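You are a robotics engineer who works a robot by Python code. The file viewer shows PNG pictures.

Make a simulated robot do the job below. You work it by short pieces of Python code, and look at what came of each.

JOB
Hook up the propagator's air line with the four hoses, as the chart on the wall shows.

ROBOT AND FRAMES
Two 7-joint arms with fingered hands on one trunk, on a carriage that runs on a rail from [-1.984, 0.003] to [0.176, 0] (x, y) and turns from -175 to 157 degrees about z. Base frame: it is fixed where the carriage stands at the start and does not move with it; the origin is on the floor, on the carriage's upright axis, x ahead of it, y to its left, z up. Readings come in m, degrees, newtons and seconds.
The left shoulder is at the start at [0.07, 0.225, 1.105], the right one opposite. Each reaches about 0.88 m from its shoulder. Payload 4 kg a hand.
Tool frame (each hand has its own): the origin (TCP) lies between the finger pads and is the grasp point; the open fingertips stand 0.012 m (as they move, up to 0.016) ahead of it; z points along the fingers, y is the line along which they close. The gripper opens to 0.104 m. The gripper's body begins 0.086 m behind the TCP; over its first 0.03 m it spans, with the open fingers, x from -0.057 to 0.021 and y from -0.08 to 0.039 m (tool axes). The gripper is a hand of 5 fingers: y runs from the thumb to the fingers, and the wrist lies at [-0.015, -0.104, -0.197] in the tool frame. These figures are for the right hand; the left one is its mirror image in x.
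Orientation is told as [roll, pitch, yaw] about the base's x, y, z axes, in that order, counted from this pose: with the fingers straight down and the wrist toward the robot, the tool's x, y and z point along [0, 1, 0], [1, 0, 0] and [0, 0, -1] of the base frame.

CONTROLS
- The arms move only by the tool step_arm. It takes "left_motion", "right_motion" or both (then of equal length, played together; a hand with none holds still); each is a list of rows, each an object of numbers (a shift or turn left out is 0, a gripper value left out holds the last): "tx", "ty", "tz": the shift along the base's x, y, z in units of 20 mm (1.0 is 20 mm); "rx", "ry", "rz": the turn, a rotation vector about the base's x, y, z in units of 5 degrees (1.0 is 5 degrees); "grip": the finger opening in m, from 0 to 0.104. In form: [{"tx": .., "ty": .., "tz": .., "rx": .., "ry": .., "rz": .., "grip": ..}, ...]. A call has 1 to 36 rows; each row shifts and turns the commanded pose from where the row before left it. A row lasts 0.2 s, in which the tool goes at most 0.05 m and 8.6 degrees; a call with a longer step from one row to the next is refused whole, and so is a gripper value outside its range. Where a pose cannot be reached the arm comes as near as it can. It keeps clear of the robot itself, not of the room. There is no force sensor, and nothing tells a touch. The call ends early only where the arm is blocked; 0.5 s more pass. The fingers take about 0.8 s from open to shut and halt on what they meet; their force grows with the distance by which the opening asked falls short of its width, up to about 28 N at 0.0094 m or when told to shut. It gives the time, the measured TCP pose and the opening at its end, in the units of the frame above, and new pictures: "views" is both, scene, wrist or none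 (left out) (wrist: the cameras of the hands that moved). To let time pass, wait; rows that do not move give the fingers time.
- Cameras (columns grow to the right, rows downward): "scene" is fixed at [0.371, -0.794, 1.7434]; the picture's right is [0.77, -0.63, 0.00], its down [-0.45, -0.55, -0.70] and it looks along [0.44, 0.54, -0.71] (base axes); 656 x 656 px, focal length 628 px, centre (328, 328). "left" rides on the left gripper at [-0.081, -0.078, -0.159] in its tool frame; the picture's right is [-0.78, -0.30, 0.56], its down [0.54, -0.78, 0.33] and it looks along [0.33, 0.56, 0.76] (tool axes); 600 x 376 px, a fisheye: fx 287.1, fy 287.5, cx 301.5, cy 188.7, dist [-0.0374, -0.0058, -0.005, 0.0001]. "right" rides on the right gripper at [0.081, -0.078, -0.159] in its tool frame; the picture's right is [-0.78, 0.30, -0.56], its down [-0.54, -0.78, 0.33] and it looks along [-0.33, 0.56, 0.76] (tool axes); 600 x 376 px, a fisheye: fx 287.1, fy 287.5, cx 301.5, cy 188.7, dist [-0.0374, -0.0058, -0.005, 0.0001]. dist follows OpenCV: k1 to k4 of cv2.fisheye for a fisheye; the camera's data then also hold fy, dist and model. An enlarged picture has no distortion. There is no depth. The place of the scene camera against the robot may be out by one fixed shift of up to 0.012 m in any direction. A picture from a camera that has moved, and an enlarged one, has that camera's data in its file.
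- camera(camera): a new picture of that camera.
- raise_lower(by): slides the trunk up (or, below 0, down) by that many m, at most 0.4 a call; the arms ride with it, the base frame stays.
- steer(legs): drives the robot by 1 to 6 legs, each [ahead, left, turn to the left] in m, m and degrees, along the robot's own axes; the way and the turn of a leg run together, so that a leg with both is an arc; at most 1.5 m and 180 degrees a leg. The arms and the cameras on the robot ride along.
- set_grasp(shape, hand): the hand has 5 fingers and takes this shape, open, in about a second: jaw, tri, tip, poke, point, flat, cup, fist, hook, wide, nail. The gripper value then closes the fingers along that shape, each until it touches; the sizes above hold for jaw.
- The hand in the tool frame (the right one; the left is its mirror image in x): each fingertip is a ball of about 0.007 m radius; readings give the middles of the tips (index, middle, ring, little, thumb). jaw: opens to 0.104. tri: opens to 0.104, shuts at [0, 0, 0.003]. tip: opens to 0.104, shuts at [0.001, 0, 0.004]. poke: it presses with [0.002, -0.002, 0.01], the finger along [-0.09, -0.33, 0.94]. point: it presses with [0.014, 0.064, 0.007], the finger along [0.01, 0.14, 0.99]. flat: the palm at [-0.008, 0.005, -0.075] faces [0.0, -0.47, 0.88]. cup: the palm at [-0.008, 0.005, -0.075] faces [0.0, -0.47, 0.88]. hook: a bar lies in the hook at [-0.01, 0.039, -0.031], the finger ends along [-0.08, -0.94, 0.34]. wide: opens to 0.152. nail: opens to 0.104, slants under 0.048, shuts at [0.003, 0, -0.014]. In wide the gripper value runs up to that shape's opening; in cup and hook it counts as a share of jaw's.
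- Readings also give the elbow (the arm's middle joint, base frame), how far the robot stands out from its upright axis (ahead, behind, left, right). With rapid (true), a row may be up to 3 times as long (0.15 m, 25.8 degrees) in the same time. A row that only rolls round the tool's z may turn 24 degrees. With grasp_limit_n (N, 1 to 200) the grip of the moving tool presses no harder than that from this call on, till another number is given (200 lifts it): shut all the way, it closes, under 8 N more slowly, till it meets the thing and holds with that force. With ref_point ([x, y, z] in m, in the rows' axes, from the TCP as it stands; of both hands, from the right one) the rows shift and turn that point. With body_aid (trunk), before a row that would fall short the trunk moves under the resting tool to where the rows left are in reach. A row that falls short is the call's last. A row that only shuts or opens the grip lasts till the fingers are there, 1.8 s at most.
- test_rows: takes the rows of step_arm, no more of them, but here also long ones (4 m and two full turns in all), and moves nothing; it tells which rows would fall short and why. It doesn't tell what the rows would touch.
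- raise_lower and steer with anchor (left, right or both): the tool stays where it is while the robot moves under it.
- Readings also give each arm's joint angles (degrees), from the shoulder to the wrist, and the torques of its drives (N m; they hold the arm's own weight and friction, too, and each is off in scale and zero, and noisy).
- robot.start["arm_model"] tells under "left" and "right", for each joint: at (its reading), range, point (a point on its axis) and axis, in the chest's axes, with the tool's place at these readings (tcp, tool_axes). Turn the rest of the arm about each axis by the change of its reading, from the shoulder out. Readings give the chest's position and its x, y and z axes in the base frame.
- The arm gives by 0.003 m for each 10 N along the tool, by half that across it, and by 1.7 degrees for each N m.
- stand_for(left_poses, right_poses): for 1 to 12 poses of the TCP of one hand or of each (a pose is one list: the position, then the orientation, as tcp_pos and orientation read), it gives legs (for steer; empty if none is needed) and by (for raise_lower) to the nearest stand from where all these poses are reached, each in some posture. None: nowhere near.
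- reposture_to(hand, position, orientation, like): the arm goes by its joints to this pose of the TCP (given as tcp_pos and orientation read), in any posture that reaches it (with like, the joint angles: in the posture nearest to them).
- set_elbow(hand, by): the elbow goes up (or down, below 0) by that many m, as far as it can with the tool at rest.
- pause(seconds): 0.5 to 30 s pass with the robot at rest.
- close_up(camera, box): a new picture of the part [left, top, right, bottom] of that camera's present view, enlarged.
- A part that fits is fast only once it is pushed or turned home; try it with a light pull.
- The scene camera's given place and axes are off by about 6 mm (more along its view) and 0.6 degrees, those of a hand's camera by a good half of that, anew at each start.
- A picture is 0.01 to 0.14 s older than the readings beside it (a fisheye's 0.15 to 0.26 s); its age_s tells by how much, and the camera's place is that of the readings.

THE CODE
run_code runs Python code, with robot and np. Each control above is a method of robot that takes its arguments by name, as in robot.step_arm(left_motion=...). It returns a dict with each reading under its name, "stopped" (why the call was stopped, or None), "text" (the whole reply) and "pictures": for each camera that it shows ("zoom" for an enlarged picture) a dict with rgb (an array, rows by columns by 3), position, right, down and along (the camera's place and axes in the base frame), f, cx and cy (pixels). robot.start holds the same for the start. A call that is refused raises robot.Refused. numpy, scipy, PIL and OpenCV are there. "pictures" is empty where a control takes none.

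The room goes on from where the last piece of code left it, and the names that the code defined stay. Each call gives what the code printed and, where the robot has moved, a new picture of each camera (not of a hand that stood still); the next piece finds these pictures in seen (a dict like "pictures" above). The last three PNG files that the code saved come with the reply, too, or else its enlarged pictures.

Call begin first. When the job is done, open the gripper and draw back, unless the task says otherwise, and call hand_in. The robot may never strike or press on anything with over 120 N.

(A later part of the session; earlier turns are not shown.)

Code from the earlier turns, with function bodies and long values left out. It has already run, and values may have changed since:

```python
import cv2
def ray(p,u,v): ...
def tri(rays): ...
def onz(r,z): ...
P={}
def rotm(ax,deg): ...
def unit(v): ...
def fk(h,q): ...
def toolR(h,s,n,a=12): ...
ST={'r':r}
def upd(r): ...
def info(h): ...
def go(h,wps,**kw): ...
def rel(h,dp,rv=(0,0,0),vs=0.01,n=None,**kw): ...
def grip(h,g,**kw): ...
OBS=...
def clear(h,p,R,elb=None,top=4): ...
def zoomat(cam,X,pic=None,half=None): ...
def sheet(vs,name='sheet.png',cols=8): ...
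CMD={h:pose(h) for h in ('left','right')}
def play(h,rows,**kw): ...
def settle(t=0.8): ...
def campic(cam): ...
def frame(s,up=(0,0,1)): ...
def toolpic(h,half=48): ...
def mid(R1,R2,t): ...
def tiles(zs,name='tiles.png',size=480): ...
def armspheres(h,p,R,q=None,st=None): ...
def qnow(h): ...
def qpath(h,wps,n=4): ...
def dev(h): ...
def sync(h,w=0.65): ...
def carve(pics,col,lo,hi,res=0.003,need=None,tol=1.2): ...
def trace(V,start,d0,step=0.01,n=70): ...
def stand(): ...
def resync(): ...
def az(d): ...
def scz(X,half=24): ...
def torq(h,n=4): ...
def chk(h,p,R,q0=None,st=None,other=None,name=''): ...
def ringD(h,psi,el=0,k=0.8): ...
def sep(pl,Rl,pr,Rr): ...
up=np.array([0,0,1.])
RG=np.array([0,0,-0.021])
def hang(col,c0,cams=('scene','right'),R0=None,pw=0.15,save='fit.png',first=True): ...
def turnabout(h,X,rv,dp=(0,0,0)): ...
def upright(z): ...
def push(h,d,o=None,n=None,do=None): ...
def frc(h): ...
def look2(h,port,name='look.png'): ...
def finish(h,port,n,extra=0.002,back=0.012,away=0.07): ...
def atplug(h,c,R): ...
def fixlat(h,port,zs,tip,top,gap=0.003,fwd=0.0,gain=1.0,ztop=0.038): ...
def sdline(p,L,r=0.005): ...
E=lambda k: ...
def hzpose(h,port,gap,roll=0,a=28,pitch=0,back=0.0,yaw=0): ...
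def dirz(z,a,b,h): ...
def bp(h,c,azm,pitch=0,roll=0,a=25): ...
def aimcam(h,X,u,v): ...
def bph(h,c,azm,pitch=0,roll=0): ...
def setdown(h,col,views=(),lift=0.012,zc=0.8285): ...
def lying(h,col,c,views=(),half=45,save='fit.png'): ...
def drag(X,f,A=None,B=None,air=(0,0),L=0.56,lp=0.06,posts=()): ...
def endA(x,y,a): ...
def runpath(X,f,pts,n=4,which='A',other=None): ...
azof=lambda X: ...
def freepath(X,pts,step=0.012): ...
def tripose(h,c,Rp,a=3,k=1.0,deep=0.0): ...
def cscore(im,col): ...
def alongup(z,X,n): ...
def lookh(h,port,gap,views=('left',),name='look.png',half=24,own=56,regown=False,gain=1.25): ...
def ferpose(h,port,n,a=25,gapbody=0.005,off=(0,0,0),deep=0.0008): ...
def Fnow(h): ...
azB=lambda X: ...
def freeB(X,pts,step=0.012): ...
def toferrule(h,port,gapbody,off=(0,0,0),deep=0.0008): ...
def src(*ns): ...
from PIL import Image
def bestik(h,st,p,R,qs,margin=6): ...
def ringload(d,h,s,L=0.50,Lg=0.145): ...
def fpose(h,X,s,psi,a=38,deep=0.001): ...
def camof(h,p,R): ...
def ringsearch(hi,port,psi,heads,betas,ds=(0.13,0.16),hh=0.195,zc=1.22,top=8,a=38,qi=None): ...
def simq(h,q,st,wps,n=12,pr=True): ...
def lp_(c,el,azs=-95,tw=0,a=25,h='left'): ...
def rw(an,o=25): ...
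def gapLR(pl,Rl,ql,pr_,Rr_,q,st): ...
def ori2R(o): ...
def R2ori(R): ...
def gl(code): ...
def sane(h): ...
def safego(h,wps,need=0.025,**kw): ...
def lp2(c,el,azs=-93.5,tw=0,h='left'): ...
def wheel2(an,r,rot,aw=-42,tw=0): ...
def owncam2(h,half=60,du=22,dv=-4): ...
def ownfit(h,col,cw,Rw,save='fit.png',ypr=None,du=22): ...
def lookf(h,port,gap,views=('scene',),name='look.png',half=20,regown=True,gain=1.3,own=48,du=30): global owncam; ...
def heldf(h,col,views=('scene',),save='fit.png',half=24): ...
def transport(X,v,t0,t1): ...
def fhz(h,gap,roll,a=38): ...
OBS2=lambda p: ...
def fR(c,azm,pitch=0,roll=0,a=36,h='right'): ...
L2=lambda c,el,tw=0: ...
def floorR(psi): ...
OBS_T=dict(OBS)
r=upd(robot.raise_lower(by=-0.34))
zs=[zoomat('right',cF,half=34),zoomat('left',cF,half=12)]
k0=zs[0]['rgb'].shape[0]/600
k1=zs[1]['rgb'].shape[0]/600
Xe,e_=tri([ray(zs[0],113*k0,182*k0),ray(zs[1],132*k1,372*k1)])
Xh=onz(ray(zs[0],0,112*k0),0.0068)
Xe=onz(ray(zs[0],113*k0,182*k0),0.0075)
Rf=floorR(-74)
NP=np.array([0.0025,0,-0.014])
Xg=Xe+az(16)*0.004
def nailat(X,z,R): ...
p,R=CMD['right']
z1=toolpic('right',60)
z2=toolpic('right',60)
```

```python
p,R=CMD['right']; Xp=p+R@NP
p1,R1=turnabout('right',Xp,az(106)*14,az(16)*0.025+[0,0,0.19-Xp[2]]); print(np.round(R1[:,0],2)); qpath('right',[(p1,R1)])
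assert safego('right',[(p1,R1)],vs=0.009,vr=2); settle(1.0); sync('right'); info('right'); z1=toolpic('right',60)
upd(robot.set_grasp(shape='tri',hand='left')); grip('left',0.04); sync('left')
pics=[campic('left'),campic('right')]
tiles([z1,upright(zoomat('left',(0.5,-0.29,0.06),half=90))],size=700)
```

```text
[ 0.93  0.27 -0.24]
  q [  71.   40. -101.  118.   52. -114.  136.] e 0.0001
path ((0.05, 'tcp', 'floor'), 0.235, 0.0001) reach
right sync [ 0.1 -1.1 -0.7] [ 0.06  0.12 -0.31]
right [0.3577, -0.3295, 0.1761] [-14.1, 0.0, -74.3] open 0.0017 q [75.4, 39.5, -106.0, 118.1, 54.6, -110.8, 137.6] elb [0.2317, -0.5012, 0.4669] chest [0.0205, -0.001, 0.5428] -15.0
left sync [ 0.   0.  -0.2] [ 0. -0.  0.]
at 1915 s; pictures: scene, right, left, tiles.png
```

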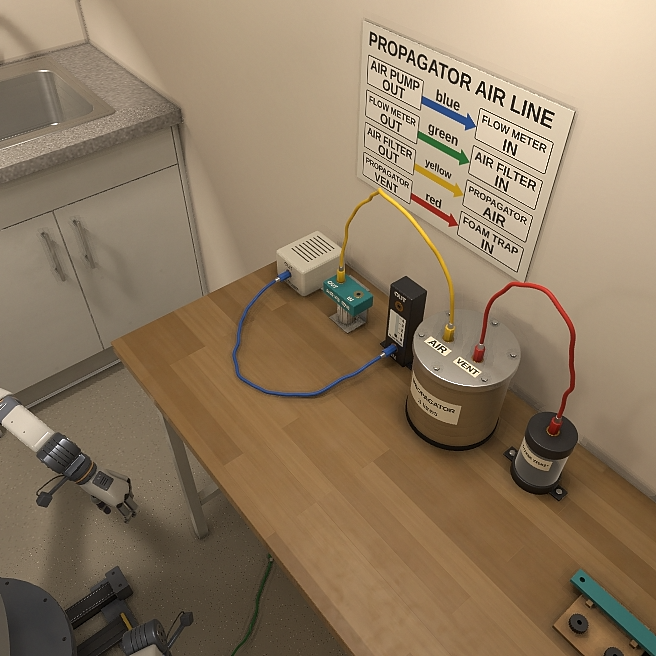

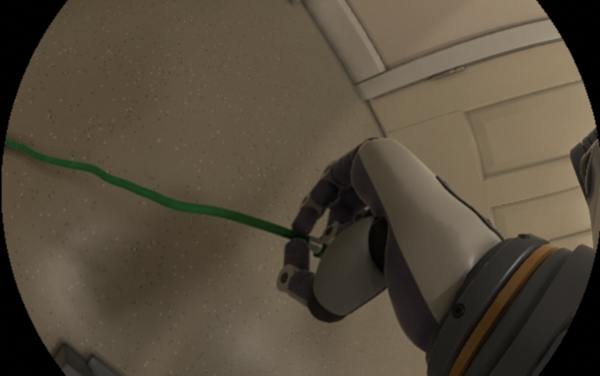

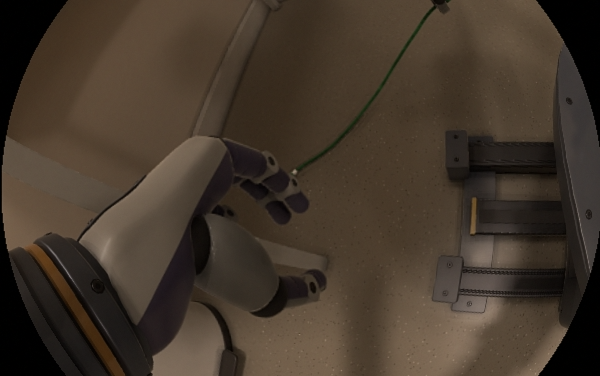

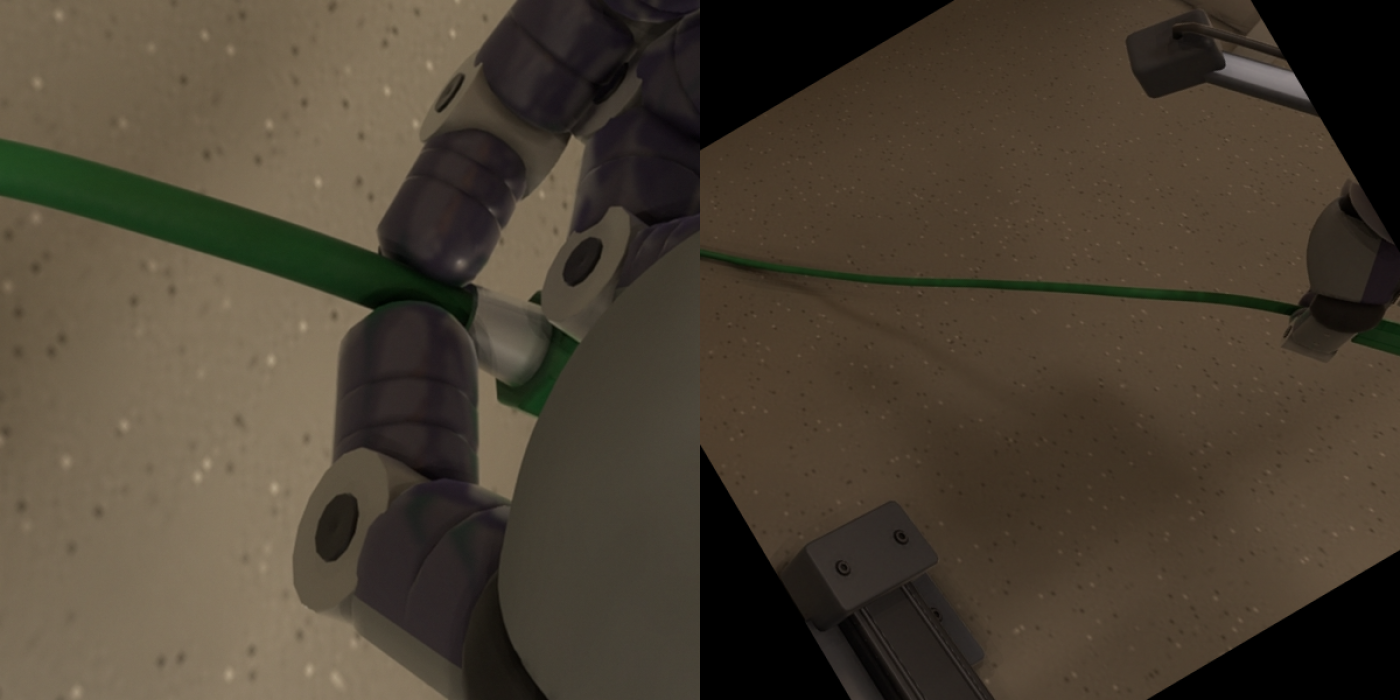

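```python
V=carve(pics,'g',(0.36,-0.36,0.0),(0.70,-0.15,0.2),res=0.003,tol=0.8)
Xp=CMD['right'][0]+CMD['right'][1]@NP
TR,S_=trace(V,Xp,unit([0.9,0.27,-0.35]),step=0.012,n=32)
for a_,b_ in zip(TR[::2],S_[::2]): print(np.round(a_,3),round(b_,3))
def at(s): return np.array([np.interp(s,S_,TR[:,i]) for i in range(3)])
for s_ in (0.2,0.22,0.24):
  X_=at(s_); t_=unit(at(s_-0.03)-at(s_+0.03)); print(s_,np.round(X_,3),np.round(t_,2))
  for k_ in (0,0.3,0.6):
    f_=np.cross(up,t_); f_=unit(f_*np.sign(-f_[1])); R_=toolR('left',t_,f_*k_-up,0); chk('left',X_-R_@np.array([0,0,-0.02]),R_,name='  k%.1f'%k_)
```

```text
[ 0.364 -0.327  0.19 ] 0.0
[ 0.387 -0.315  0.18 ] 0.028
[ 0.405 -0.306  0.167] 0.052
[ 0.423 -0.295  0.155] 0.076
[ 0.44  -0.286  0.142] 0.099
[ 0.457 -0.28   0.127] 0.123
[ 0.475 -0.275  0.11 ] 0.148
[ 0.492 -0.268  0.094] 0.173
[ 0.509 -0.257  0.08 ] 0.197
[ 0.526 -0.247  0.067] 0.221
[ 0.544 -0.238  0.053] 0.245
[ 0.563 -0.229  0.04 ] 0.27
[ 0.58  -0.22   0.027] 0.293
[ 0.596 -0.216  0.014] 0.314
0.2 [ 0.511 -0.256  0.078] [-0.71 -0.42  0.57]
  k0.0 [ 0.501 -0.262  0.062] q [ 47.   6. -72.  53.  92. -39. -12.] e 0.0000 other 0.019 [(0.062, 'pip4', 'floor'), (0.071, 'thb2', 'floor')]
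  k0.3 [ 0.505 -0.267  0.063] q [  58.   12. -108.   64.   59.    7.   48.] e 0.0001 other 0.059 [(0.061, 'thb2', 'floor'), (0.066, 'pip4', 'floor')]
  k0.6 [ 0.509 -0.271  0.065] q [ 33.  13. -72.  64.  29.   7.  45.] e 0.0000 other 0.100 [(0.011, 'wrist', 'rail'), (0.031, 'fore0.7', 'rail')]
0.22 [ 0.525 -0.247  0.067] [-0.72 -0.4   0.56]
  k0.0 [ 0.516 -0.253  0.051] q [ 47.   4. -69.  46.  95. -43. -21.] e 0.0000 other 0.038 [(0.051, 'pip4', 'floor'), (0.06, 'thb2', 'floor')]
  k0.3 [ 0.519 -0.258  0.052] q [  61.   10. -114.   58.   48.   13.   64.] e 0.0001 other 0.072 [(0.05, 'thb2', 'floor'), (0.055, 'pip4', 'floor')]
  k0.6 [ 0.523 -0.262  0.054] q [ 40.  13. -82.  59.  37.  14.  45.] e 0.0000 other 0.110 [(0.021, 'wrist', 'rail'), (0.035, 'fore0.7', 'rail')]
0.24 [ 0.54  -0.24   0.056] [-0.74 -0.38  0.55]
  k0.0 [ 0.53  -0.245  0.039] q [ 48.   1. -65.  37.  98. -46. -31.] e 0.0000 other 0.057 [(0.04, 'pip4', 'floor'), (0.049, 'thb2', 'floor')]
  k0.3 [ 0.534 -0.251  0.04 ] q [  61.    8. -117.   51.   36.   19.   77.] e 0.0001 other 0.088 [(0.039, 'thb2', 'floor'), (0.044, 'pip4', 'floor')]
  k0.6 [ 0.537 -0.254  0.042] q [ 45.  12. -93.  52.  40.  21.  50.] e 0.0000 other 0.123 [(0.031, 'thb2', 'floor'), (0.036, 'wrist', 'rail')]
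at 1915 s; pictures: none, as the robot has not moved
```

```python
s_=0.24; X_=at(s_); t_=unit(at(s_-0.03)-at(s_+0.03)); f_=np.cross(up,t_); f_=unit(f_*np.sign(-f_[1])); RLr=toolR('left',t_,f_*0.25-up,0)
pLr=X_-RLr@np.array([0,0,-0.022]); p,R=CMD['left']
w_=[(np.array([0.52,-0.06,0.25]),mid(R,RLr,0.7)),(pLr-RLr[:,2]*0.065,RLr)]; qpath('left',w_)
assert safego('left',w_,vs=0.025,vr=6); settle(0.8); sync('left'); info('left')
pics=[campic('left'),campic('right'),campic('scene')]
V=carve(pics[:2],'g',(0.36,-0.36,0.0),(0.70,-0.15,0.2),res=0.003,tol=0.8); Vs=carve([pics[0],pics[2]],'g',(0.46,-0.33,0.0),(0.62,-0.17,0.12),res=0.003,tol=0.8)
for x_ in (0.50,0.52,0.54,0.56):
    print(x_,[ (np.round(W[np.abs(W[:,0]-x_)<0.004].mean(0),3),np.round(W[np.abs(W[:,0]-x_)<0.004].std(0),3)) if (np.abs(W[:,0]-x_)<0.004).any() else None for W in (V,Vs)])
```

```text
q [ 55.  51. -70. 110.  80. -38.  15.] e 0.0000
  q [ 41.  15. -61.  61.  98. -33. -27.] e 0.0000
path ((0.006, 'wrist', 'leg'), 0.075, 0.0) reach
NOT MOVED
Traceback (most recent call last):
  File "code294", line 4, in <module>
    assert safego('left',w_,vs=0.025,vr=6); settle(0.8); sync('left'); info('left')
           ~~~~~~^^^^^^^^^^^^^^^^^^^^^^^^^
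AssertionError
at 1915 s; pictures: scene
```

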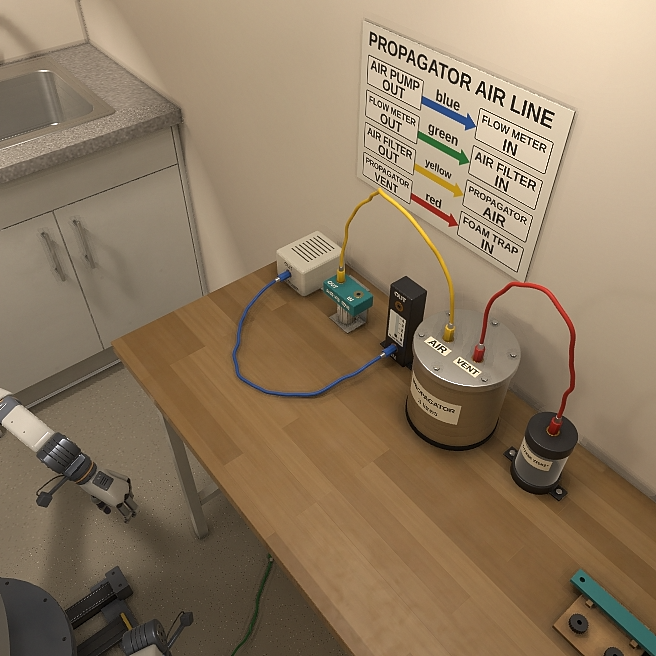

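```python
w_=[(np.array([0.45,-0.07,0.26]),mid(R,RLr,0.45)),(pLr-RLr[:,2]*0.065,RLr)]; qpath('left',w_)
assert safego('left',w_,vs=0.025,vr=6,need=0.035); settle(0.8); sync('left'); info('left')
pics=[campic('left'),campic('right'),campic('scene')]
V=carve(pics[:2],'g',(0.36,-0.36,0.0),(0.70,-0.15,0.2),res=0.003,tol=0.8); Vs=carve([pics[0],pics[2]],'g',(0.46,-0.33,0.0),(0.62,-0.17,0.12),res=0.003,tol=0.8)
for x_ in (0.50,0.52,0.54,0.56):
    print(x_,[ (np.round(W[np.abs(W[:,0]-x_)<0.004].mean(0),3),np.round(W[np.abs(W[:,0]-x_)<0.004].std(0),3)) if (np.abs(W[:,0]-x_)<0.004).any() else None for W in (V,Vs)])
```

```text
q [ 55.  50. -73. 126.  54. -51.  40.] e 0.0000
  q [ 43.  16. -64.  61. 101. -32. -27.] e 0.0000
path ((0.032, 'fore0.7', 'leg'), 0.067, 0.0001) reach
NOT MOVED
Traceback (most recent call last):
  File "code295", line 2, in <module>
    assert safego('left',w_,vs=0.025,vr=6,need=0.035); settle(0.8); sync('left'); info('left')
           ~~~~~~^^^^^^^^^^^^^^^^^^^^^^^^^^^^^^^^^^^^
AssertionError
at 1915 s; pictures: scene
```

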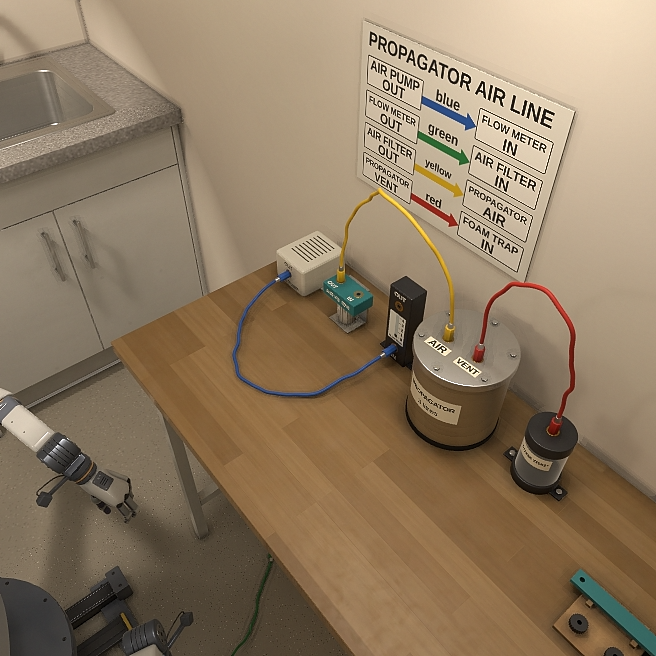

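```python
t2=az(212)*np.cos(np.radians(22))+up*np.sin(np.radians(22)); f_=unit(np.cross(up,t2)); f_=f_*np.sign(-f_[1]); RLr=toolR('left',t2,f_*0.25-up,0); pLr=X_-RLr@np.array([0,0,-0.022])
chk('left',pLr,RLr)
w_=[(np.array([0.45,-0.07,0.26]),mid(R,RLr,0.5)),(pLr-RLr[:,2]*0.06,RLr)]; qpath('left',w_)
assert safego('left',w_,vs=0.025,vr=6,need=0.035); settle(0.8); sync('left'); info('left')
pics=[campic('left'),campic('right'),campic('scene')]
V=carve(pics[:2],'g',(0.36,-0.36,0.0),(0.70,-0.15,0.2),res=0.003,tol=0.8); Vs=carve([pics[0],pics[2]],'g',(0.46,-0.33,0.0),(0.62,-0.17,0.12),res=0.003,tol=0.8)
for x_ in (0.50,0.52,0.54,0.56):
    print(x_,[ (np.round(W[np.abs(W[:,0]-x_)<0.004].mean(0),3),np.round(W[np.abs(W[:,0]-x_)<0.004].std(0),3)) if (np.abs(W[:,0]-x_)<0.004).any() else None for W in (V,Vs)])
```

```text
[ 0.536 -0.249  0.036] q [ 52.  12. -94.  61.  75.  -8.  12.] e 0.0001 other 0.070 [(0.039, 'thb2', 'floor'), (0.051, 'pip4', 'floor')]
  q [ 55.  49. -73. 129.  46. -55.  44.] e 0.0000
  q [ 49.  19. -81.  73.  64. -20.  16.] e 0.0000
path ((0.056, 'fore0.7', 'leg'), 0.042, 0.0001) reach
left sync [-0.7  0.4 -0.4] [ 0.15  0.21 -0.31]
left [0.546, -0.2237, 0.0892] [-22.8, -13.7, -52.5] open 0.0417 q [54.8, 19.8, -89.9, 73.3, 63.8, -15.0, 23.5] elb [0.4303, 0.2224, 0.3548] chest [0.0205, -0.001, 0.5427] -15.0
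0.5 [(array([ 0.5  , -0.265,  0.084]), array([0.001, 0.005, 0.006])), None]
0.52 [(array([ 0.519, -0.252,  0.068]), array([0.002, 0.004, 0.006])), (array([ 0.52 , -0.252,  0.067]), array([0.002, 0.002, 0.003]))]
0.54 [(array([ 0.54 , -0.24 ,  0.052]), array([0.002, 0.004, 0.006])), (array([ 0.539, -0.242,  0.052]), array([0.001, 0.002, 0.003]))]
0.56 [(array([ 0.56 , -0.232,  0.038]), array([0.001, 0.004, 0.006])), None]
at 1920 s; pictures: scene, left
```

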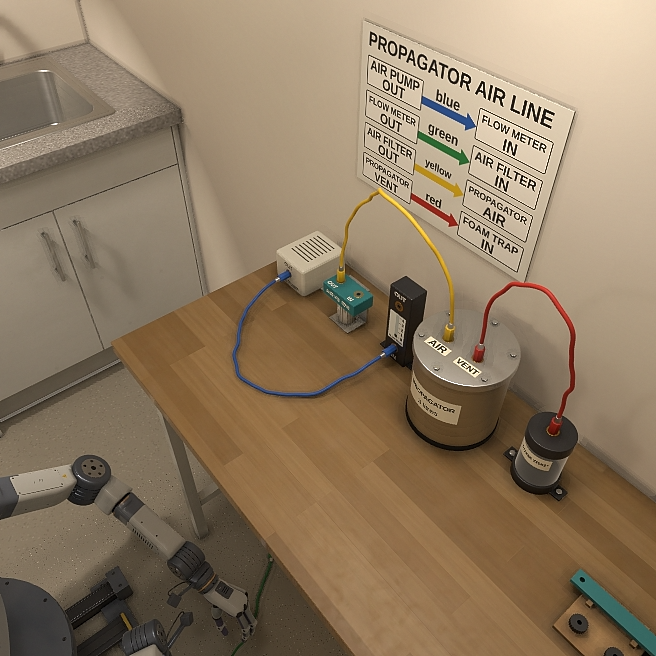

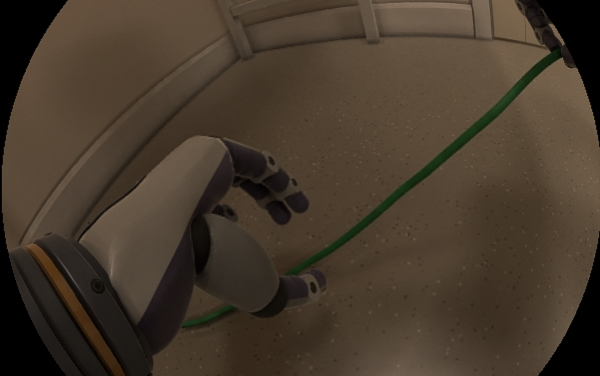

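```python
X_=np.array([0.539,-0.242,0.0525]); pLr=X_-RLr@np.array([0,0,-0.021])
assert safego('left',[(pLr,RLr)],vs=0.008,need=0.008); settle(0.6); z0=toolpic('left',70)
play('left',[{'grip':0.025},{},{'grip':0.012},{},{'grip':0.0},{},{}],grasp_limit_n=200); settle(0.8); print(ST['r']['left_fingertips'],ST['r']['left_opening'])
tiles([z0,toolpic('left',70),upright(zoomat('right',X_,half=30)),scz(X_+[0,0,0.02],22)],size=450)
```

```text
path ((0.019, 'tcp', 'floor'), 0.044, 0.0) reach
[[-0.0091, 0.0007, 0.0028], [0.0091, -0.0001, 0.0029], [0.0247, -0.0052, -0.0655], [0.0368, -0.0058, -0.0697], [0.0005, 0.0001, 0.0006]] 0.0001
Traceback (most recent call last):
  File "code297", line 4, in <module>
    tiles([z0,toolpic('left',70),upright(zoomat('right',X_,half=30)),scz(X_+[0,0,0.02],22)],size=450)
                                                                     ~~~^^^^^^^^^^^^^^^^^^
  File "code71", line 10, in scz
    u,v=proj(SC,X); return zoom('scene',[u-half,v-half,u+half,v+half])
                           ~~~~^^^^^^^^^^^^^^^^^^^^^^^^^^^^^^^^^^^^^^^
  File "code18", line 6, in zoom
    def zoom(cam,box): return fix(robot.close_up(camera=cam,box=[int(round(b)) for b in box])['pictures']['zoom'],cam)
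                                  ~~~~~~~~~~~~~~^^^^^^^^^^^^^^^^^^^^^^^^^^^^^^^^^^^^^^^^^^^^^
Refused: 665 is not a number from 0 to 656
at 1927 s; pictures: scene, left, 2916_zoom.png, 2919_zoom.png, 2921_zoom.png
```

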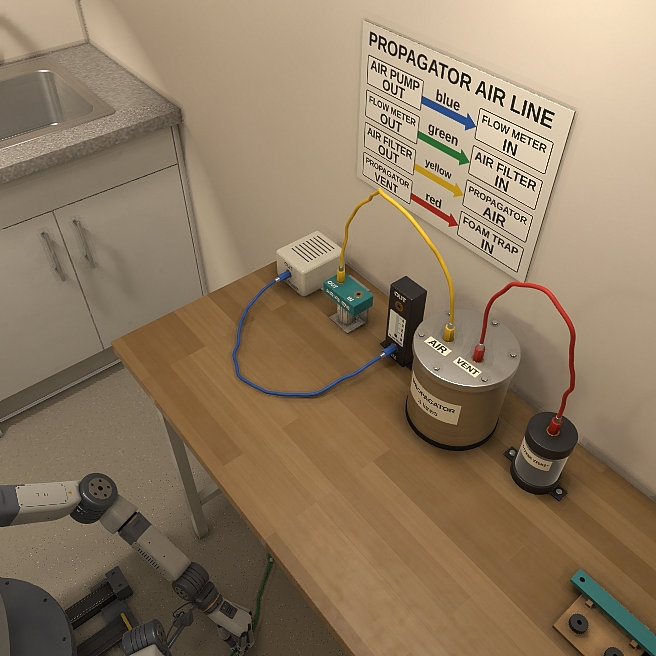

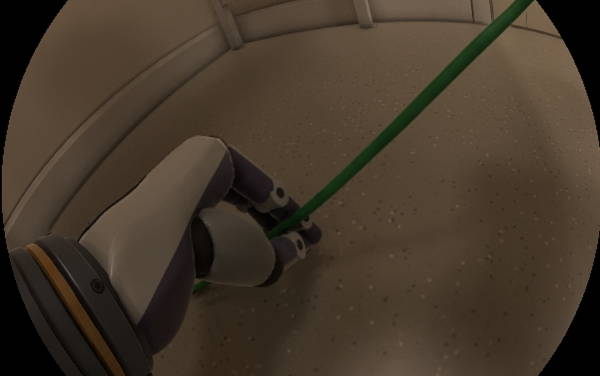

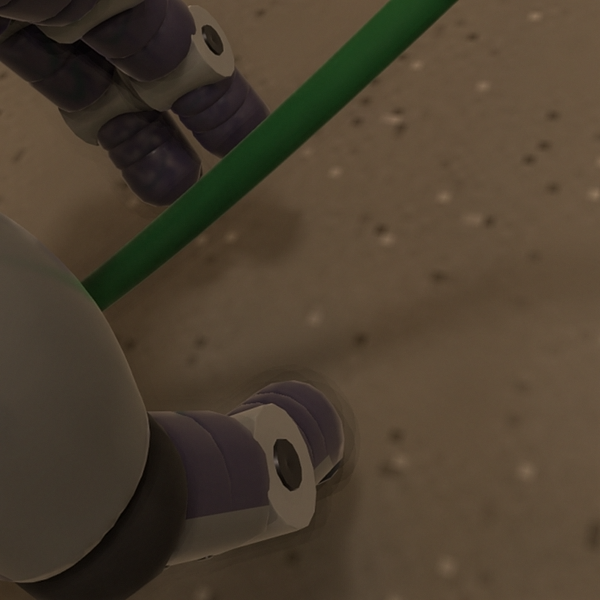

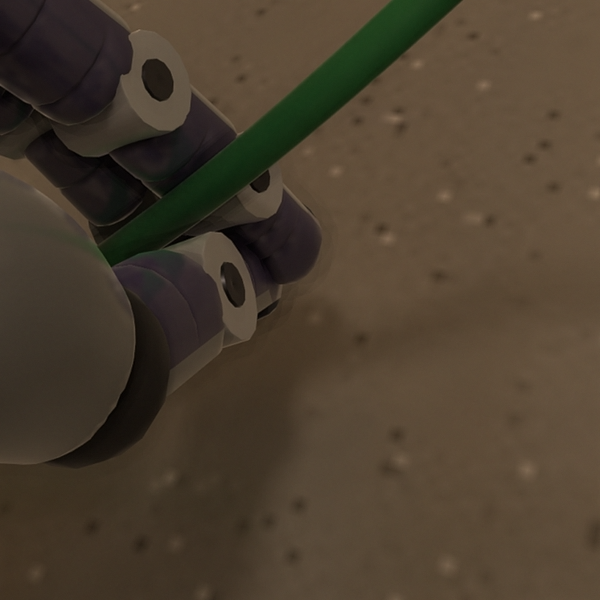

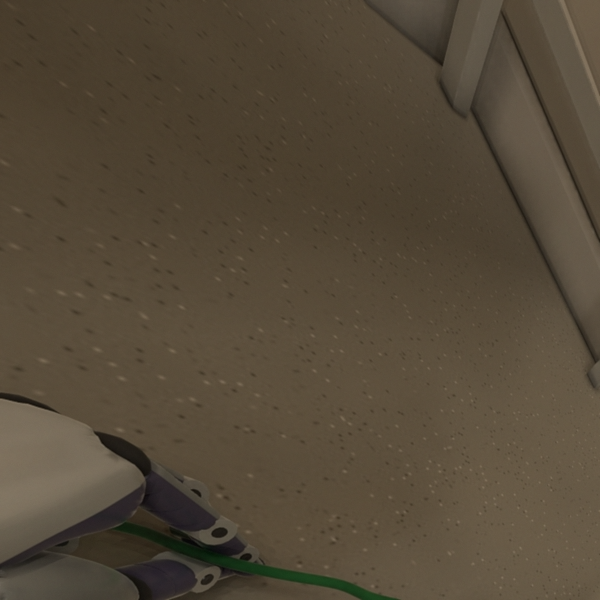

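```python
p,R=CMD['right']; Xp=p+R@NP; d_=unit((Xp-X_)*[1,1,0]); tgt=X_+d_*0.226; tgt[2]=0.075
p1,R1=turnabout('right',Xp,az(106)*-12,tgt-Xp); assert safego('right',[(p1,R1)],vs=0.012)
play('right',[{'grip':0.012},{},{'grip':0.03},{},{}],grasp_limit_n=200); settle(0.6)
w_=[(p1+[-0.01,-0.02,0.04],R1),(np.array([0.28,-0.58,0.22]),floorR(-62))]; qpath('right',w_); assert safego('right',w_,vs=0.02)
p,R=CMD['left']; RLc=ringD('left',-58,0,0.5)
w_=[(np.array([0.52,-0.25,0.12])-mid(R,RLc,0.6)@RG,mid(R,RLc,0.6)),(np.array([0.48,-0.26,0.24])-RLc@RG,RLc),(np.array([0.45,-0.27,0.32])-RLc@RG,RLc)]; qpath('left',w_)
assert safego('left',w_,vs=0.010,vr=3,need=0.015); settle(2); sync('left'); info('left'); sync('right')
pr_=campic('right'); Image.fromarray(pr_['rgb']).resize((1200,752),Image.LANCZOS).save('r.png')
```

```text
path ((0.046, 'tcp', 'floor'), 0.031, 0.0001) reach
  q [  44.   52.  -87.  122.   22. -105.  132.] e 0.0001
  q [ 44.  96. -72. 124.  36. -64.  98.] e 0.0000
path ((0.051, 'tcp', 'floor'), 0.036, 0.0001) reach
  q [ 36.  13. -66.  81.  22. -29.  29.] e 0.0000
  q [ 36.  13. -63. 103.   8. -50.  33.] e 0.0000
  q [ 43.  10. -64. 112.  11. -64.  37.] e 0.0000
path ((0.027, 'tcp', 'floor'), 0.178, 0.0) reach
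left sync [-1.3  0.4 -0.4] [-0.35  0.06  0.07]
left [0.4533, -0.2778, 0.3011] [-0.2, -26.8, -57.8] open 0.0001 q [39.8, 8.4, -61.2, 112.0, 9.7, -64.2, 34.1] elb [0.3703, 0.1743, 0.2881] chest [0.0205, 0.0001, 0.5439] -15.0
right sync [ 0.3  0.3 -1. ] [-0.1  -0.08 -0.06]
at 1946 s; pictures: scene, right, left, r.png
```

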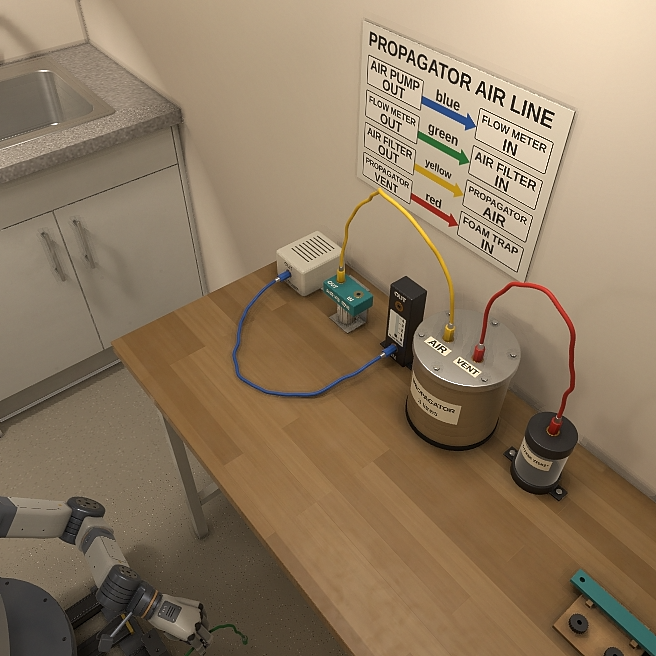

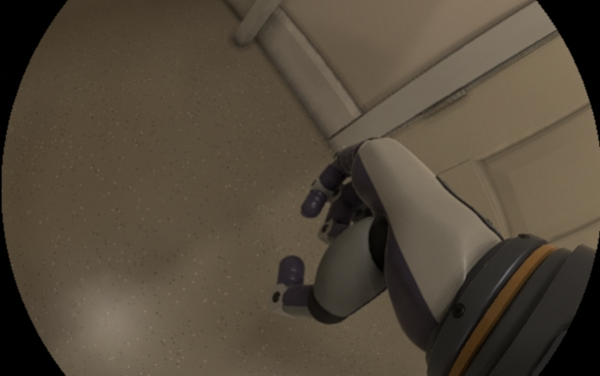

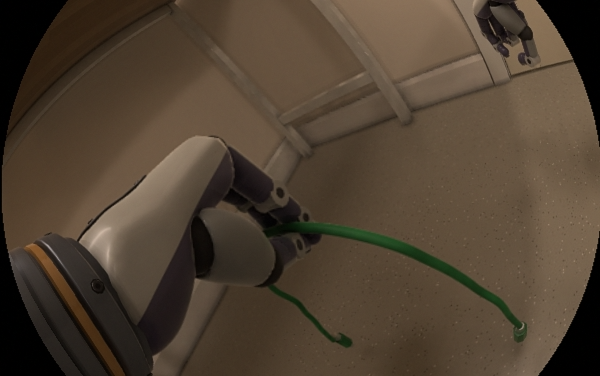

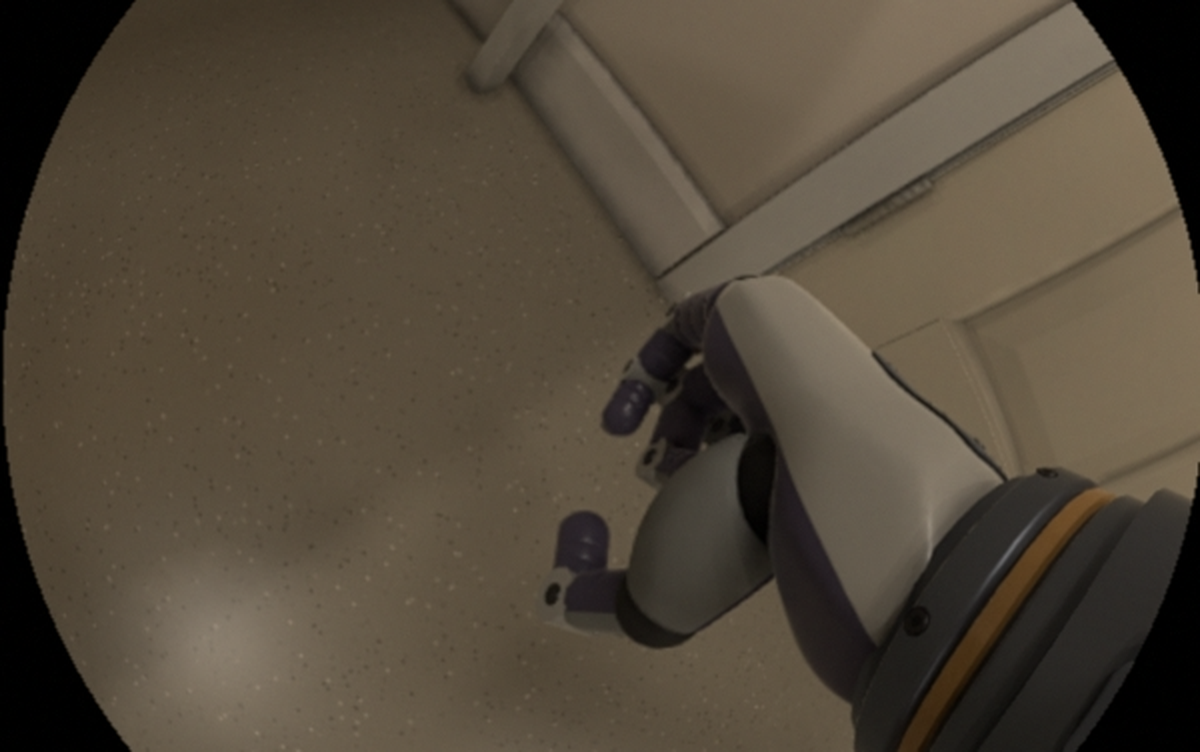

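```python
RLc=ringD('left',-28,0,0.8); w_=[(np.array([0.45,-0.25,0.35])-RLc@RG,RLc)]; qpath('left',w_)
assert safego('left',w_,n=20); settle(2)
for h_ in ('left','right'):
    sc,sr=armspheres(h_,*CMD[h_],qnow(h_)); print(h_,'max x',(sc[:,0]+sr).max().round(3))
r=upd(robot.raise_lower(by=0.25)); print(r['stopped']); settle(1); a_=campic('scene'); b_=campic('left')
sheet([cv2.resize(a_['rgb'],(600,600)),cv2.copyMakeBorder(b_['rgb'],112,112,0,0,cv2.BORDER_CONSTANT)],'s.png',cols=2); resync()
```

```text
q [ 32.  -1. -67. 114. -32. -83.  53.] e 0.0000
path ((0.004, 'fore0.3', 'base'), 0.155, 0.0) reach
NOT MOVED
Traceback (most recent call last):
  File "code299", line 2, in <module>
    assert safego('left',w_,n=20); settle(2)
           ~~~~~~^^^^^^^^^^^^^^^^
AssertionError
at 1948 s; pictures: scene
```

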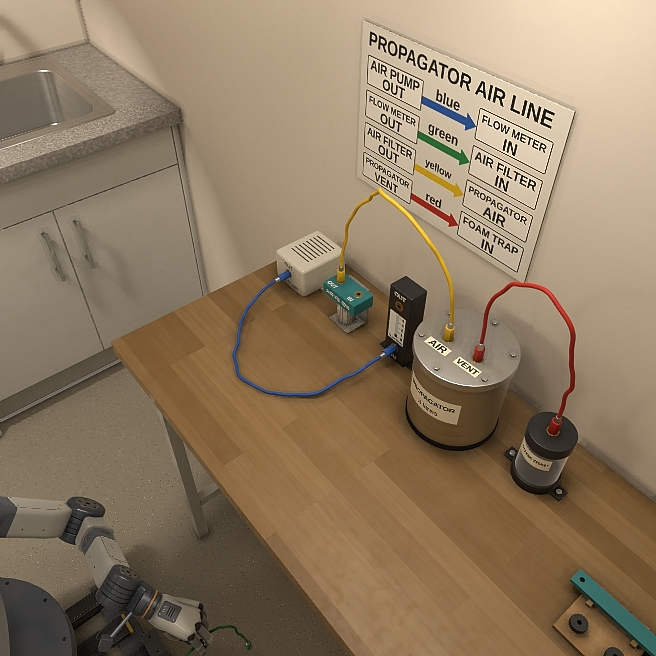

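```python
for h_ in ('left','right'):
    sc,sr=armspheres(h_,*CMD[h_],qnow(h_)); print(h_,'max x',(sc[:,0]+sr).max().round(3))
r=upd(robot.raise_lower(by=0.2)); print(r['stopped']); resync()
RLc=ringD('left',-32,0,0.8); w_=[(np.array([0.45,-0.24,0.53])-RLc@RG,RLc)]; qpath('left',w_)
assert safego('left',w_,n=20); settle(2)
for h_ in ('left','right'):
    sc,sr=armspheres(h_,*CMD[h_],qnow(h_)); print(h_,'max x',(sc[:,0]+sr).max().round(3))
```

```text
left max x 0.5
right max x 0.348
None
left [0.4534, -0.2775, 0.5002] [-0.2, -26.8, -57.8] open 0.0001 q [40.7, 8.6, -61.7, 112.1, 10.0, -64.4, 34.9] elb [0.3755, 0.1719, 0.4919] chest [0.0215, -0.0004, 0.7403] -15.0
right [0.28, -0.5809, 0.4202] [0.0, -0.2, -62.0] open 0.0299 q [88.5, 96.0, -113.4, 124.5, 35.3, -66.8, 93.7] elb [-0.0758, -0.5613, 0.7304] chest [0.0215, -0.0004, 0.7403] -15.0
stand [  0.022 -14.862   0.74 ] [0.0212, -0.0026, -15.0]
  q [ 30.   3. -67. 116. -30. -78.  53.] e 0.0000
path ((0.141, 'fore0.0', 'base'), 0.176, 0.0) reach
left max x 0.486
right max x 0.347
at 1962 s; pictures: scene, right, left
```

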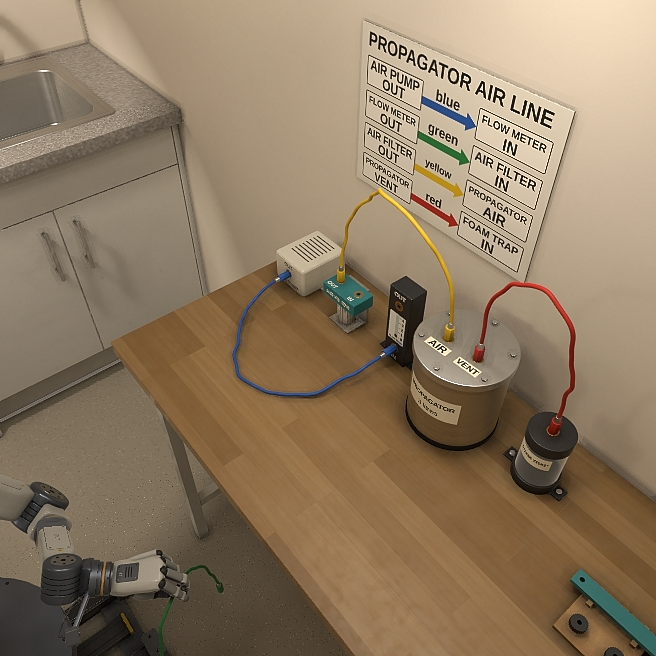

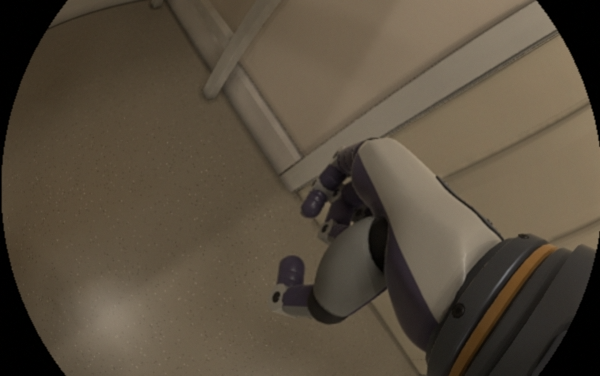

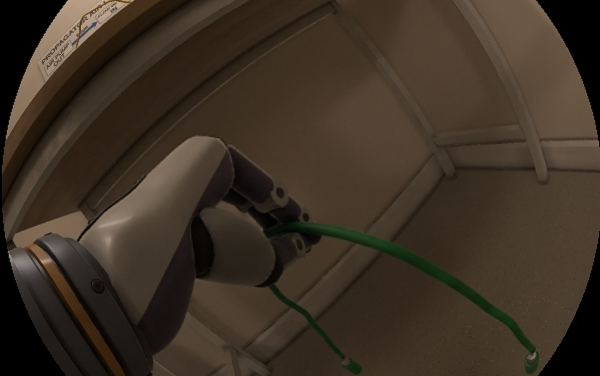

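```python
r=upd(robot.raise_lower(by=0.25)); print(r['stopped']); r=upd(robot.raise_lower(by=0.24)); print(r['stopped']); resync()
p,R=CMD['left']; w_=[(p+[0.02,0.02,0.10],R),(p+[0.04,0.03,0.17],R)]; qpath('left',w_); assert safego('left',w_,vs=0.012); settle(1.5); info('left')
```

```text
None
None
left [0.4634, -0.2471, 1.005] [0.6, -38.4, -32.3] open 0.0001 q [29.1, 2.6, -64.9, 115.8, -30.1, -76.6, 50.6] elb [0.3134, 0.1547, 0.9371] chest [0.0197, 0.0003, 1.2321] -15.0
right [0.2789, -0.5812, 0.9098] [0.0, -0.2, -62.0] open 0.0299 q [90.1, 96.0, -115.2, 124.4, 35.1, -66.8, 93.8] elb [-0.0745, -0.559, 1.2223] chest [0.0197, 0.0003, 1.2321] -15.0
stand [  0.02  -14.856   1.232] [0.0212, -0.0026, -15.0]
  q [ 39.  -0. -56. 122. -18. -88.  41.] e 0.0000
  q [ 52.   0. -52. 122.  -6. -95.  42.] e 0.0000
path ((0.212, 'fore0.0', 'plate'), 0.169, 0.0) reach
left [0.5014, -0.2171, 1.1743] [0.6, -38.4, -32.4] open 0.0001 q [52.0, -0.1, -52.0, 122.3, -6.9, -95.3, 41.5] elb [0.4075, 0.1142, 1.0356] chest [0.019, 0.0001, 1.2322] -15.0
at 1977 s; pictures: scene, right, left
```

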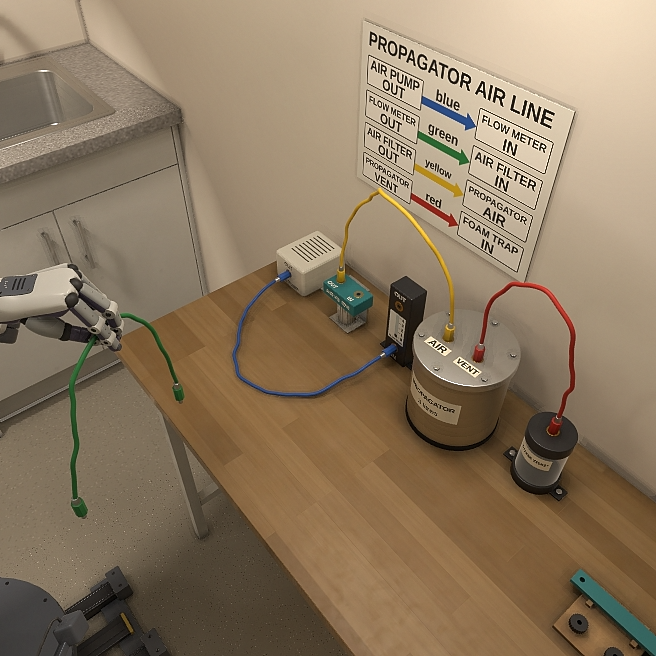

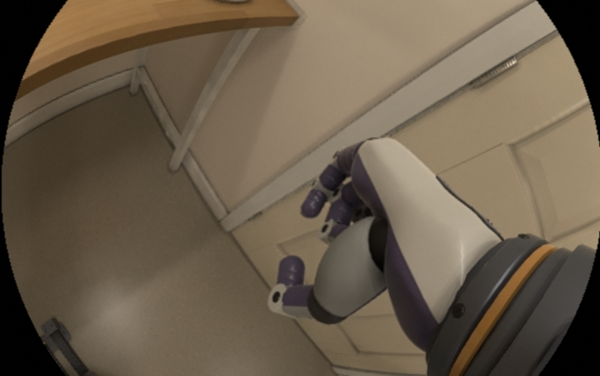

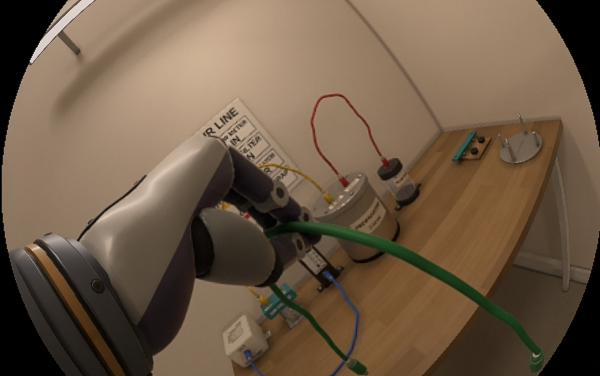

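```python
OBS.clear(); OBS.update(OBS_T); print(OBS.keys())
out=[]
for hd in (0,8):
  st=(0.175,hd,1.22)
  for psi in (-12,0):
    pi_,Ri=fpose('right',P['filtIN']+[0,0,0.046],[0,0,-1],psi,35); qi,e=bestik('right',st,pi_,Ri,[[80,20,-85,50,30,-40,-10]],margin=3)
    el_=fk('right',qi)[2][3]@rotm([0,0,1],st[1]).T+[st[0],0,st[2]]
    print(hd,psi,np.round(qi),round(e,4),clear('right',pi_,Ri,el_)[:2]); oc,orr=armspheres('right',pi_,Ri,qi,st)
    for be in (120,130,140,150):
      X=P['filtIN']+az(be)*0.11+[0,0,0.051+0.175]
      for ob in (-25,-12,0):
        for el in (0,15,28):
          for k in (0.5,1.1,2.5):
            R_=ringD('left',be-90+ob,el,k); p_=X-R_@RG; q,e=bestik('left',st,p_,R_,[[60,0,-55,70,0,-70,45],[80,10,-80,60,-20,-70,80]],margin=6)
            if e>1e-3: continue
            sc,sr=armspheres('left',p_,R_,q,st); dd=(np.linalg.norm(sc[:,None]-oc[None],axis=-1)-sr[:,None]-orr[None]).min(); cl=min(clear('left',p_,R_)[0][0],OBS['yellow'](p_)-0.015)
            out.append((-min(dd,0.06)*10-min(cl,0.04)*10+abs(ob)/150+el/200+abs(k-1.1)*0.05,hd,psi,be,ob,el,k,round(dd,3),round(cl,3),np.round(q).astype(int).tolist()))
out.sort(key=lambda a:a[0])
for o in out[:14]: print('%.2f'%o[0],o[1:])
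```

```text
dict_keys(['table', 'wall', 'prop', 'flow', 'filt', 'pump', 'foam', 'yellow', 'red'])
0 -12 [ 78.  27. -93.  61.  72. -15. -53.] 0.0 [(0.003, 'pip4', 'yellow'), (0.011, 'pip1', 'yellow')]
0 0 [  93.   22. -130.   54.   25.   17.   17.] 0.0001 [(0.007, 'pip4', 'yellow'), (0.021, 'pip1', 'yellow')]
8 -12 [ 76.  41. -89.  71.  57. -17. -39.] 0.0 [(0.003, 'pip4', 'yellow'), (0.011, 'pip1', 'yellow')]
8 0 [  97.   36. -131.   65.   35.   12.    5.] 0.0001 [(0.007, 'pip4', 'yellow'), (0.021, 'pip1', 'yellow')]
-0.97 (0, -12, 120, 0, 0, 0.5, np.float64(0.065), 0.077, [82, -15, -61, 41, -2, -88, 74])
-0.97 (0, 0, 120, 0, 0, 0.5, np.float64(0.069), 0.077, [82, -15, -61, 41, -2, -88, 74])
-0.90 (0, -12, 120, 0, 15, 0.5, np.float64(0.063), 0.073, [76, -10, -56, 54, -7, -86, 84])
-0.90 (0, 0, 120, 0, 15, 0.5, np.float64(0.068), 0.073, [76, -10, -56, 54, -7, -86, 84])
-0.90 (0, 0, 130, 0, 15, 0.5, np.float64(0.064), 0.076, [78, -16, -58, 45, -9, -93, 91])
-0.89 (0, -12, 120, -12, 0, 0.5, np.float64(0.064), 0.075, [78, -8, -59, 55, 1, -83, 66])
-0.89 (0, 0, 120, -12, 0, 0.5, np.float64(0.068), 0.075, [78, -8, -59, 55, 1, -83, 66])
-0.87 (0, -12, 130, 0, 15, 0.5, np.float64(0.057), 0.076, [78, -16, -58, 45, -9, -93, 91])
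-0.87 (0, -12, 130, -12, 0, 0.5, np.float64(0.058), 0.078, [80, -14, -61, 48, -2, -91, 73])
-0.84 (0, 0, 130, -12, 0, 0.5, np.float64(0.055), 0.078, [80, -14, -61, 48, -2, -91, 73])
-0.83 (0, -12, 120, 0, 28, 0.5, np.float64(0.062), 0.07, [70, -8, -53, 61, -14, -83, 94])
-0.83 (0, 0, 120, 0, 28, 0.5, np.float64(0.067), 0.07, [70, -8, -53, 61, -14, -83, 94])
-0.83 (0, 0, 130, 0, 28, 0.5, np.float64(0.063), 0.073, [72, -14, -55, 54, -18, -91, 101])
-0.83 (8, -12, 120, 0, 28, 0.5, np.float64(0.062), 0.07, [78, -17, -65, 48, -3, -76, 101])
at 1977 s; pictures: none, as the robot has not moved
```

```python
upd(robot.set_grasp(shape='tip',hand='right')); grip('right',0.028,grasp_limit_n=200)
pI,RI=fpose('right',(0.50,-0.52,1.06),[0,0,-1],-15,35); p,R=CMD['right']
w_=[(np.array([0.40,-0.58,1.02]),mid(R,RI,0.5)),(pI,RI)]; qpath('right',w_); assert safego('right',w_,vs=0.03,vr=7); info('right')
hd=np.radians(stand()[1]); dx=0.176-stand()[0]
r=upd(robot.steer(legs=[[float(dx*np.cos(hd)),float(-dx*np.sin(hd)),0],[0,0,float(1-stand()[1])]])); print(r['stopped']); resync()
RLg=ringD('left',25,8,0.6); X1=np.array([0.80,-0.045,1.19]); p,R=CMD['left']
w_=[(X1-RLg@RG,RLg)]; qpath('left',w_); assert safego('left',w_,n=26); settle(20); sync('left'); info('left')
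```

```text
q [ 69.  96. -85. 121.  25. -30.  40.] e 0.0000
  q [  55.   81.  -59.  100.  126.  -35. -115.] e 0.0001
path ((0.242, 'tcp', 'table'), 0.188, 0.0001) reach
right [0.5, -0.5191, 1.063] [-55.2, 0.1, 75.0] open 0.0253 q [78.0, 82.3, -85.0, 99.8, 132.9, -31.4, -120.5] elb [0.0035, -0.5743, 1.2268] chest [0.02, -0.0001, 1.2371] -15.0
None
left [0.7003, -0.0761, 1.1762] [0.2, -38.7, -16.1] open 0.0001 q [51.3, 0.3, -52.4, 122.4, -7.4, -94.5, 42.0] elb [0.5149, 0.2172, 1.0338] chest [0.1761, 0.0001, 1.2376] 1.2
right [0.781, -0.3665, 1.0621] [-55.2, 0.2, 91.0] open 0.0253 q [78.0, 82.2, -85.0, 99.7, 132.9, -31.3, -120.4] elb [0.3228, -0.5579, 1.2266] chest [0.1761, 0.0001, 1.2376] 1.2
stand [0.176 1.175 1.238] [0.1781, 0.001, 1.2]
  q [  61.  -13.  -49.   88.  -26. -107.   62.] e 0.0001
path ((0.178, 'fore0.0', 'table'), 0.178, 0.0001) reach
left sync [ 0.3 -0.5 -0.4] [-0.14  0.19 -0.27]
left [0.8114, -0.0429, 1.1721] [-9.4, -30.7, 29.6] open 0.0001 q [78.2, -1.9, -69.1, 88.2, 2.9, -111.6, 84.4] elb [0.5738, 0.206, 1.1783] chest [0.1746, 0.0002, 1.2388] 1.2
at 2019 s; pictures: scene, right, left
```

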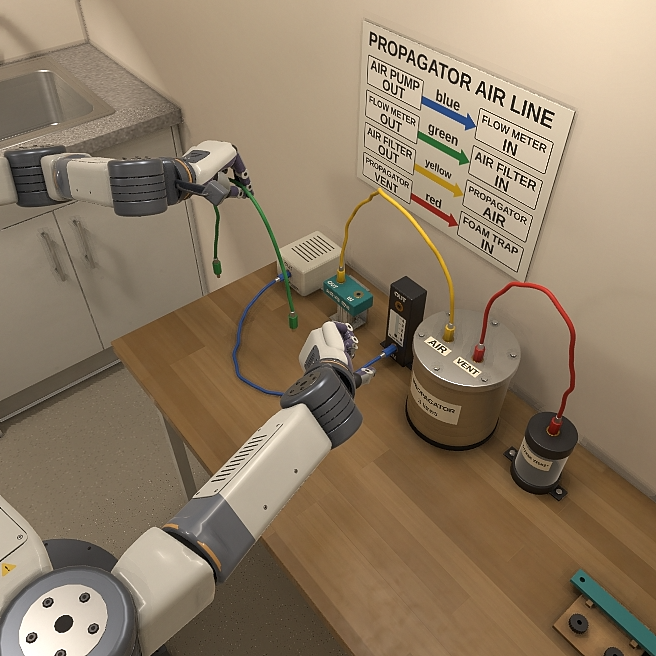

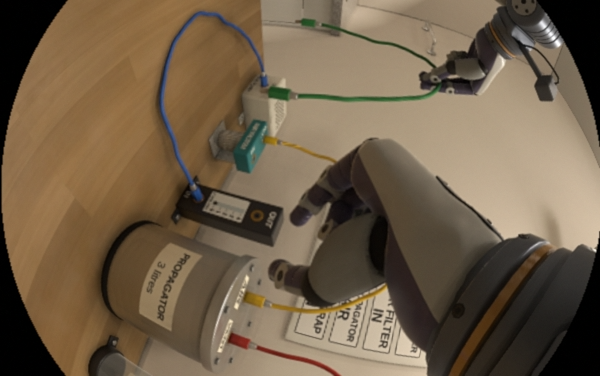

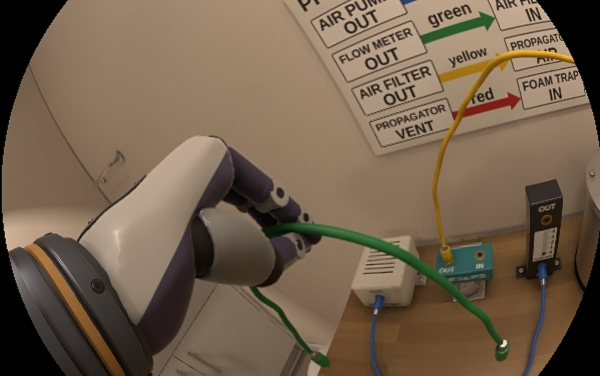

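```python
pS,pRr,pL=campic('scene'),campic('right'),campic('left')
c1,e1=tri([ray(pS,293,321),ray(pRr,280,93),ray(pL,502,351)]); print(c1,e1)
pA,RA=fpose('right',c1+[0,0,0.0195],[0,0,-1],-5,35)
w_=[(pA+[-0.085,-0.07,0.03],RA),(pA+[-0.06,-0.022,0.0],RA)]; qpath('right',w_)
assert safego('right',w_,vs=0.02); settle(6); sync('right'); info('right')
c1,R1,zs=hang('g',c1,cams=('scene','right','left'),R0=frame(unit([0.1,-0.15,-1]),[1,0,0]),first=False,pw=0.5)
```

```text
[ 0.8045 -0.1732  0.985 ] [0.0008370528410098285, 0.0005609367194112605, 0.00043104896161579606]
  q [ 64.  80. -78. 126.  55. -22. -40.] e 0.0000
  q [ 55.  68. -71. 122.  41. -27. -31.] e 0.0000
path ((0.128, 'tcp', 'prop'), 0.122, 0.0001) reach
right sync [-0.5 -0.7  1.2] [-0.2   0.03  0.02]
right [0.7423, -0.1964, 1.0087] [-55.0, 0.2, 85.0] open 0.0253 q [69.7, 70.0, -86.2, 122.9, 36.2, -24.7, -22.3] elb [0.3842, -0.533, 1.1871] chest [0.176, 0.0004, 1.235] 1.2
plug g c [ 0.8076 -0.1706  0.9827] s [ 0.0023  0.002  -1.    ] up [0.9323 0.3618 0.0028] n 225 med 0.11 off [[0.2, -0.5], [-0.5, -0.7], [0.6, 0.6]] 
flat azimuth 21.2
at 2028 s; pictures: scene, right, fit.png
```

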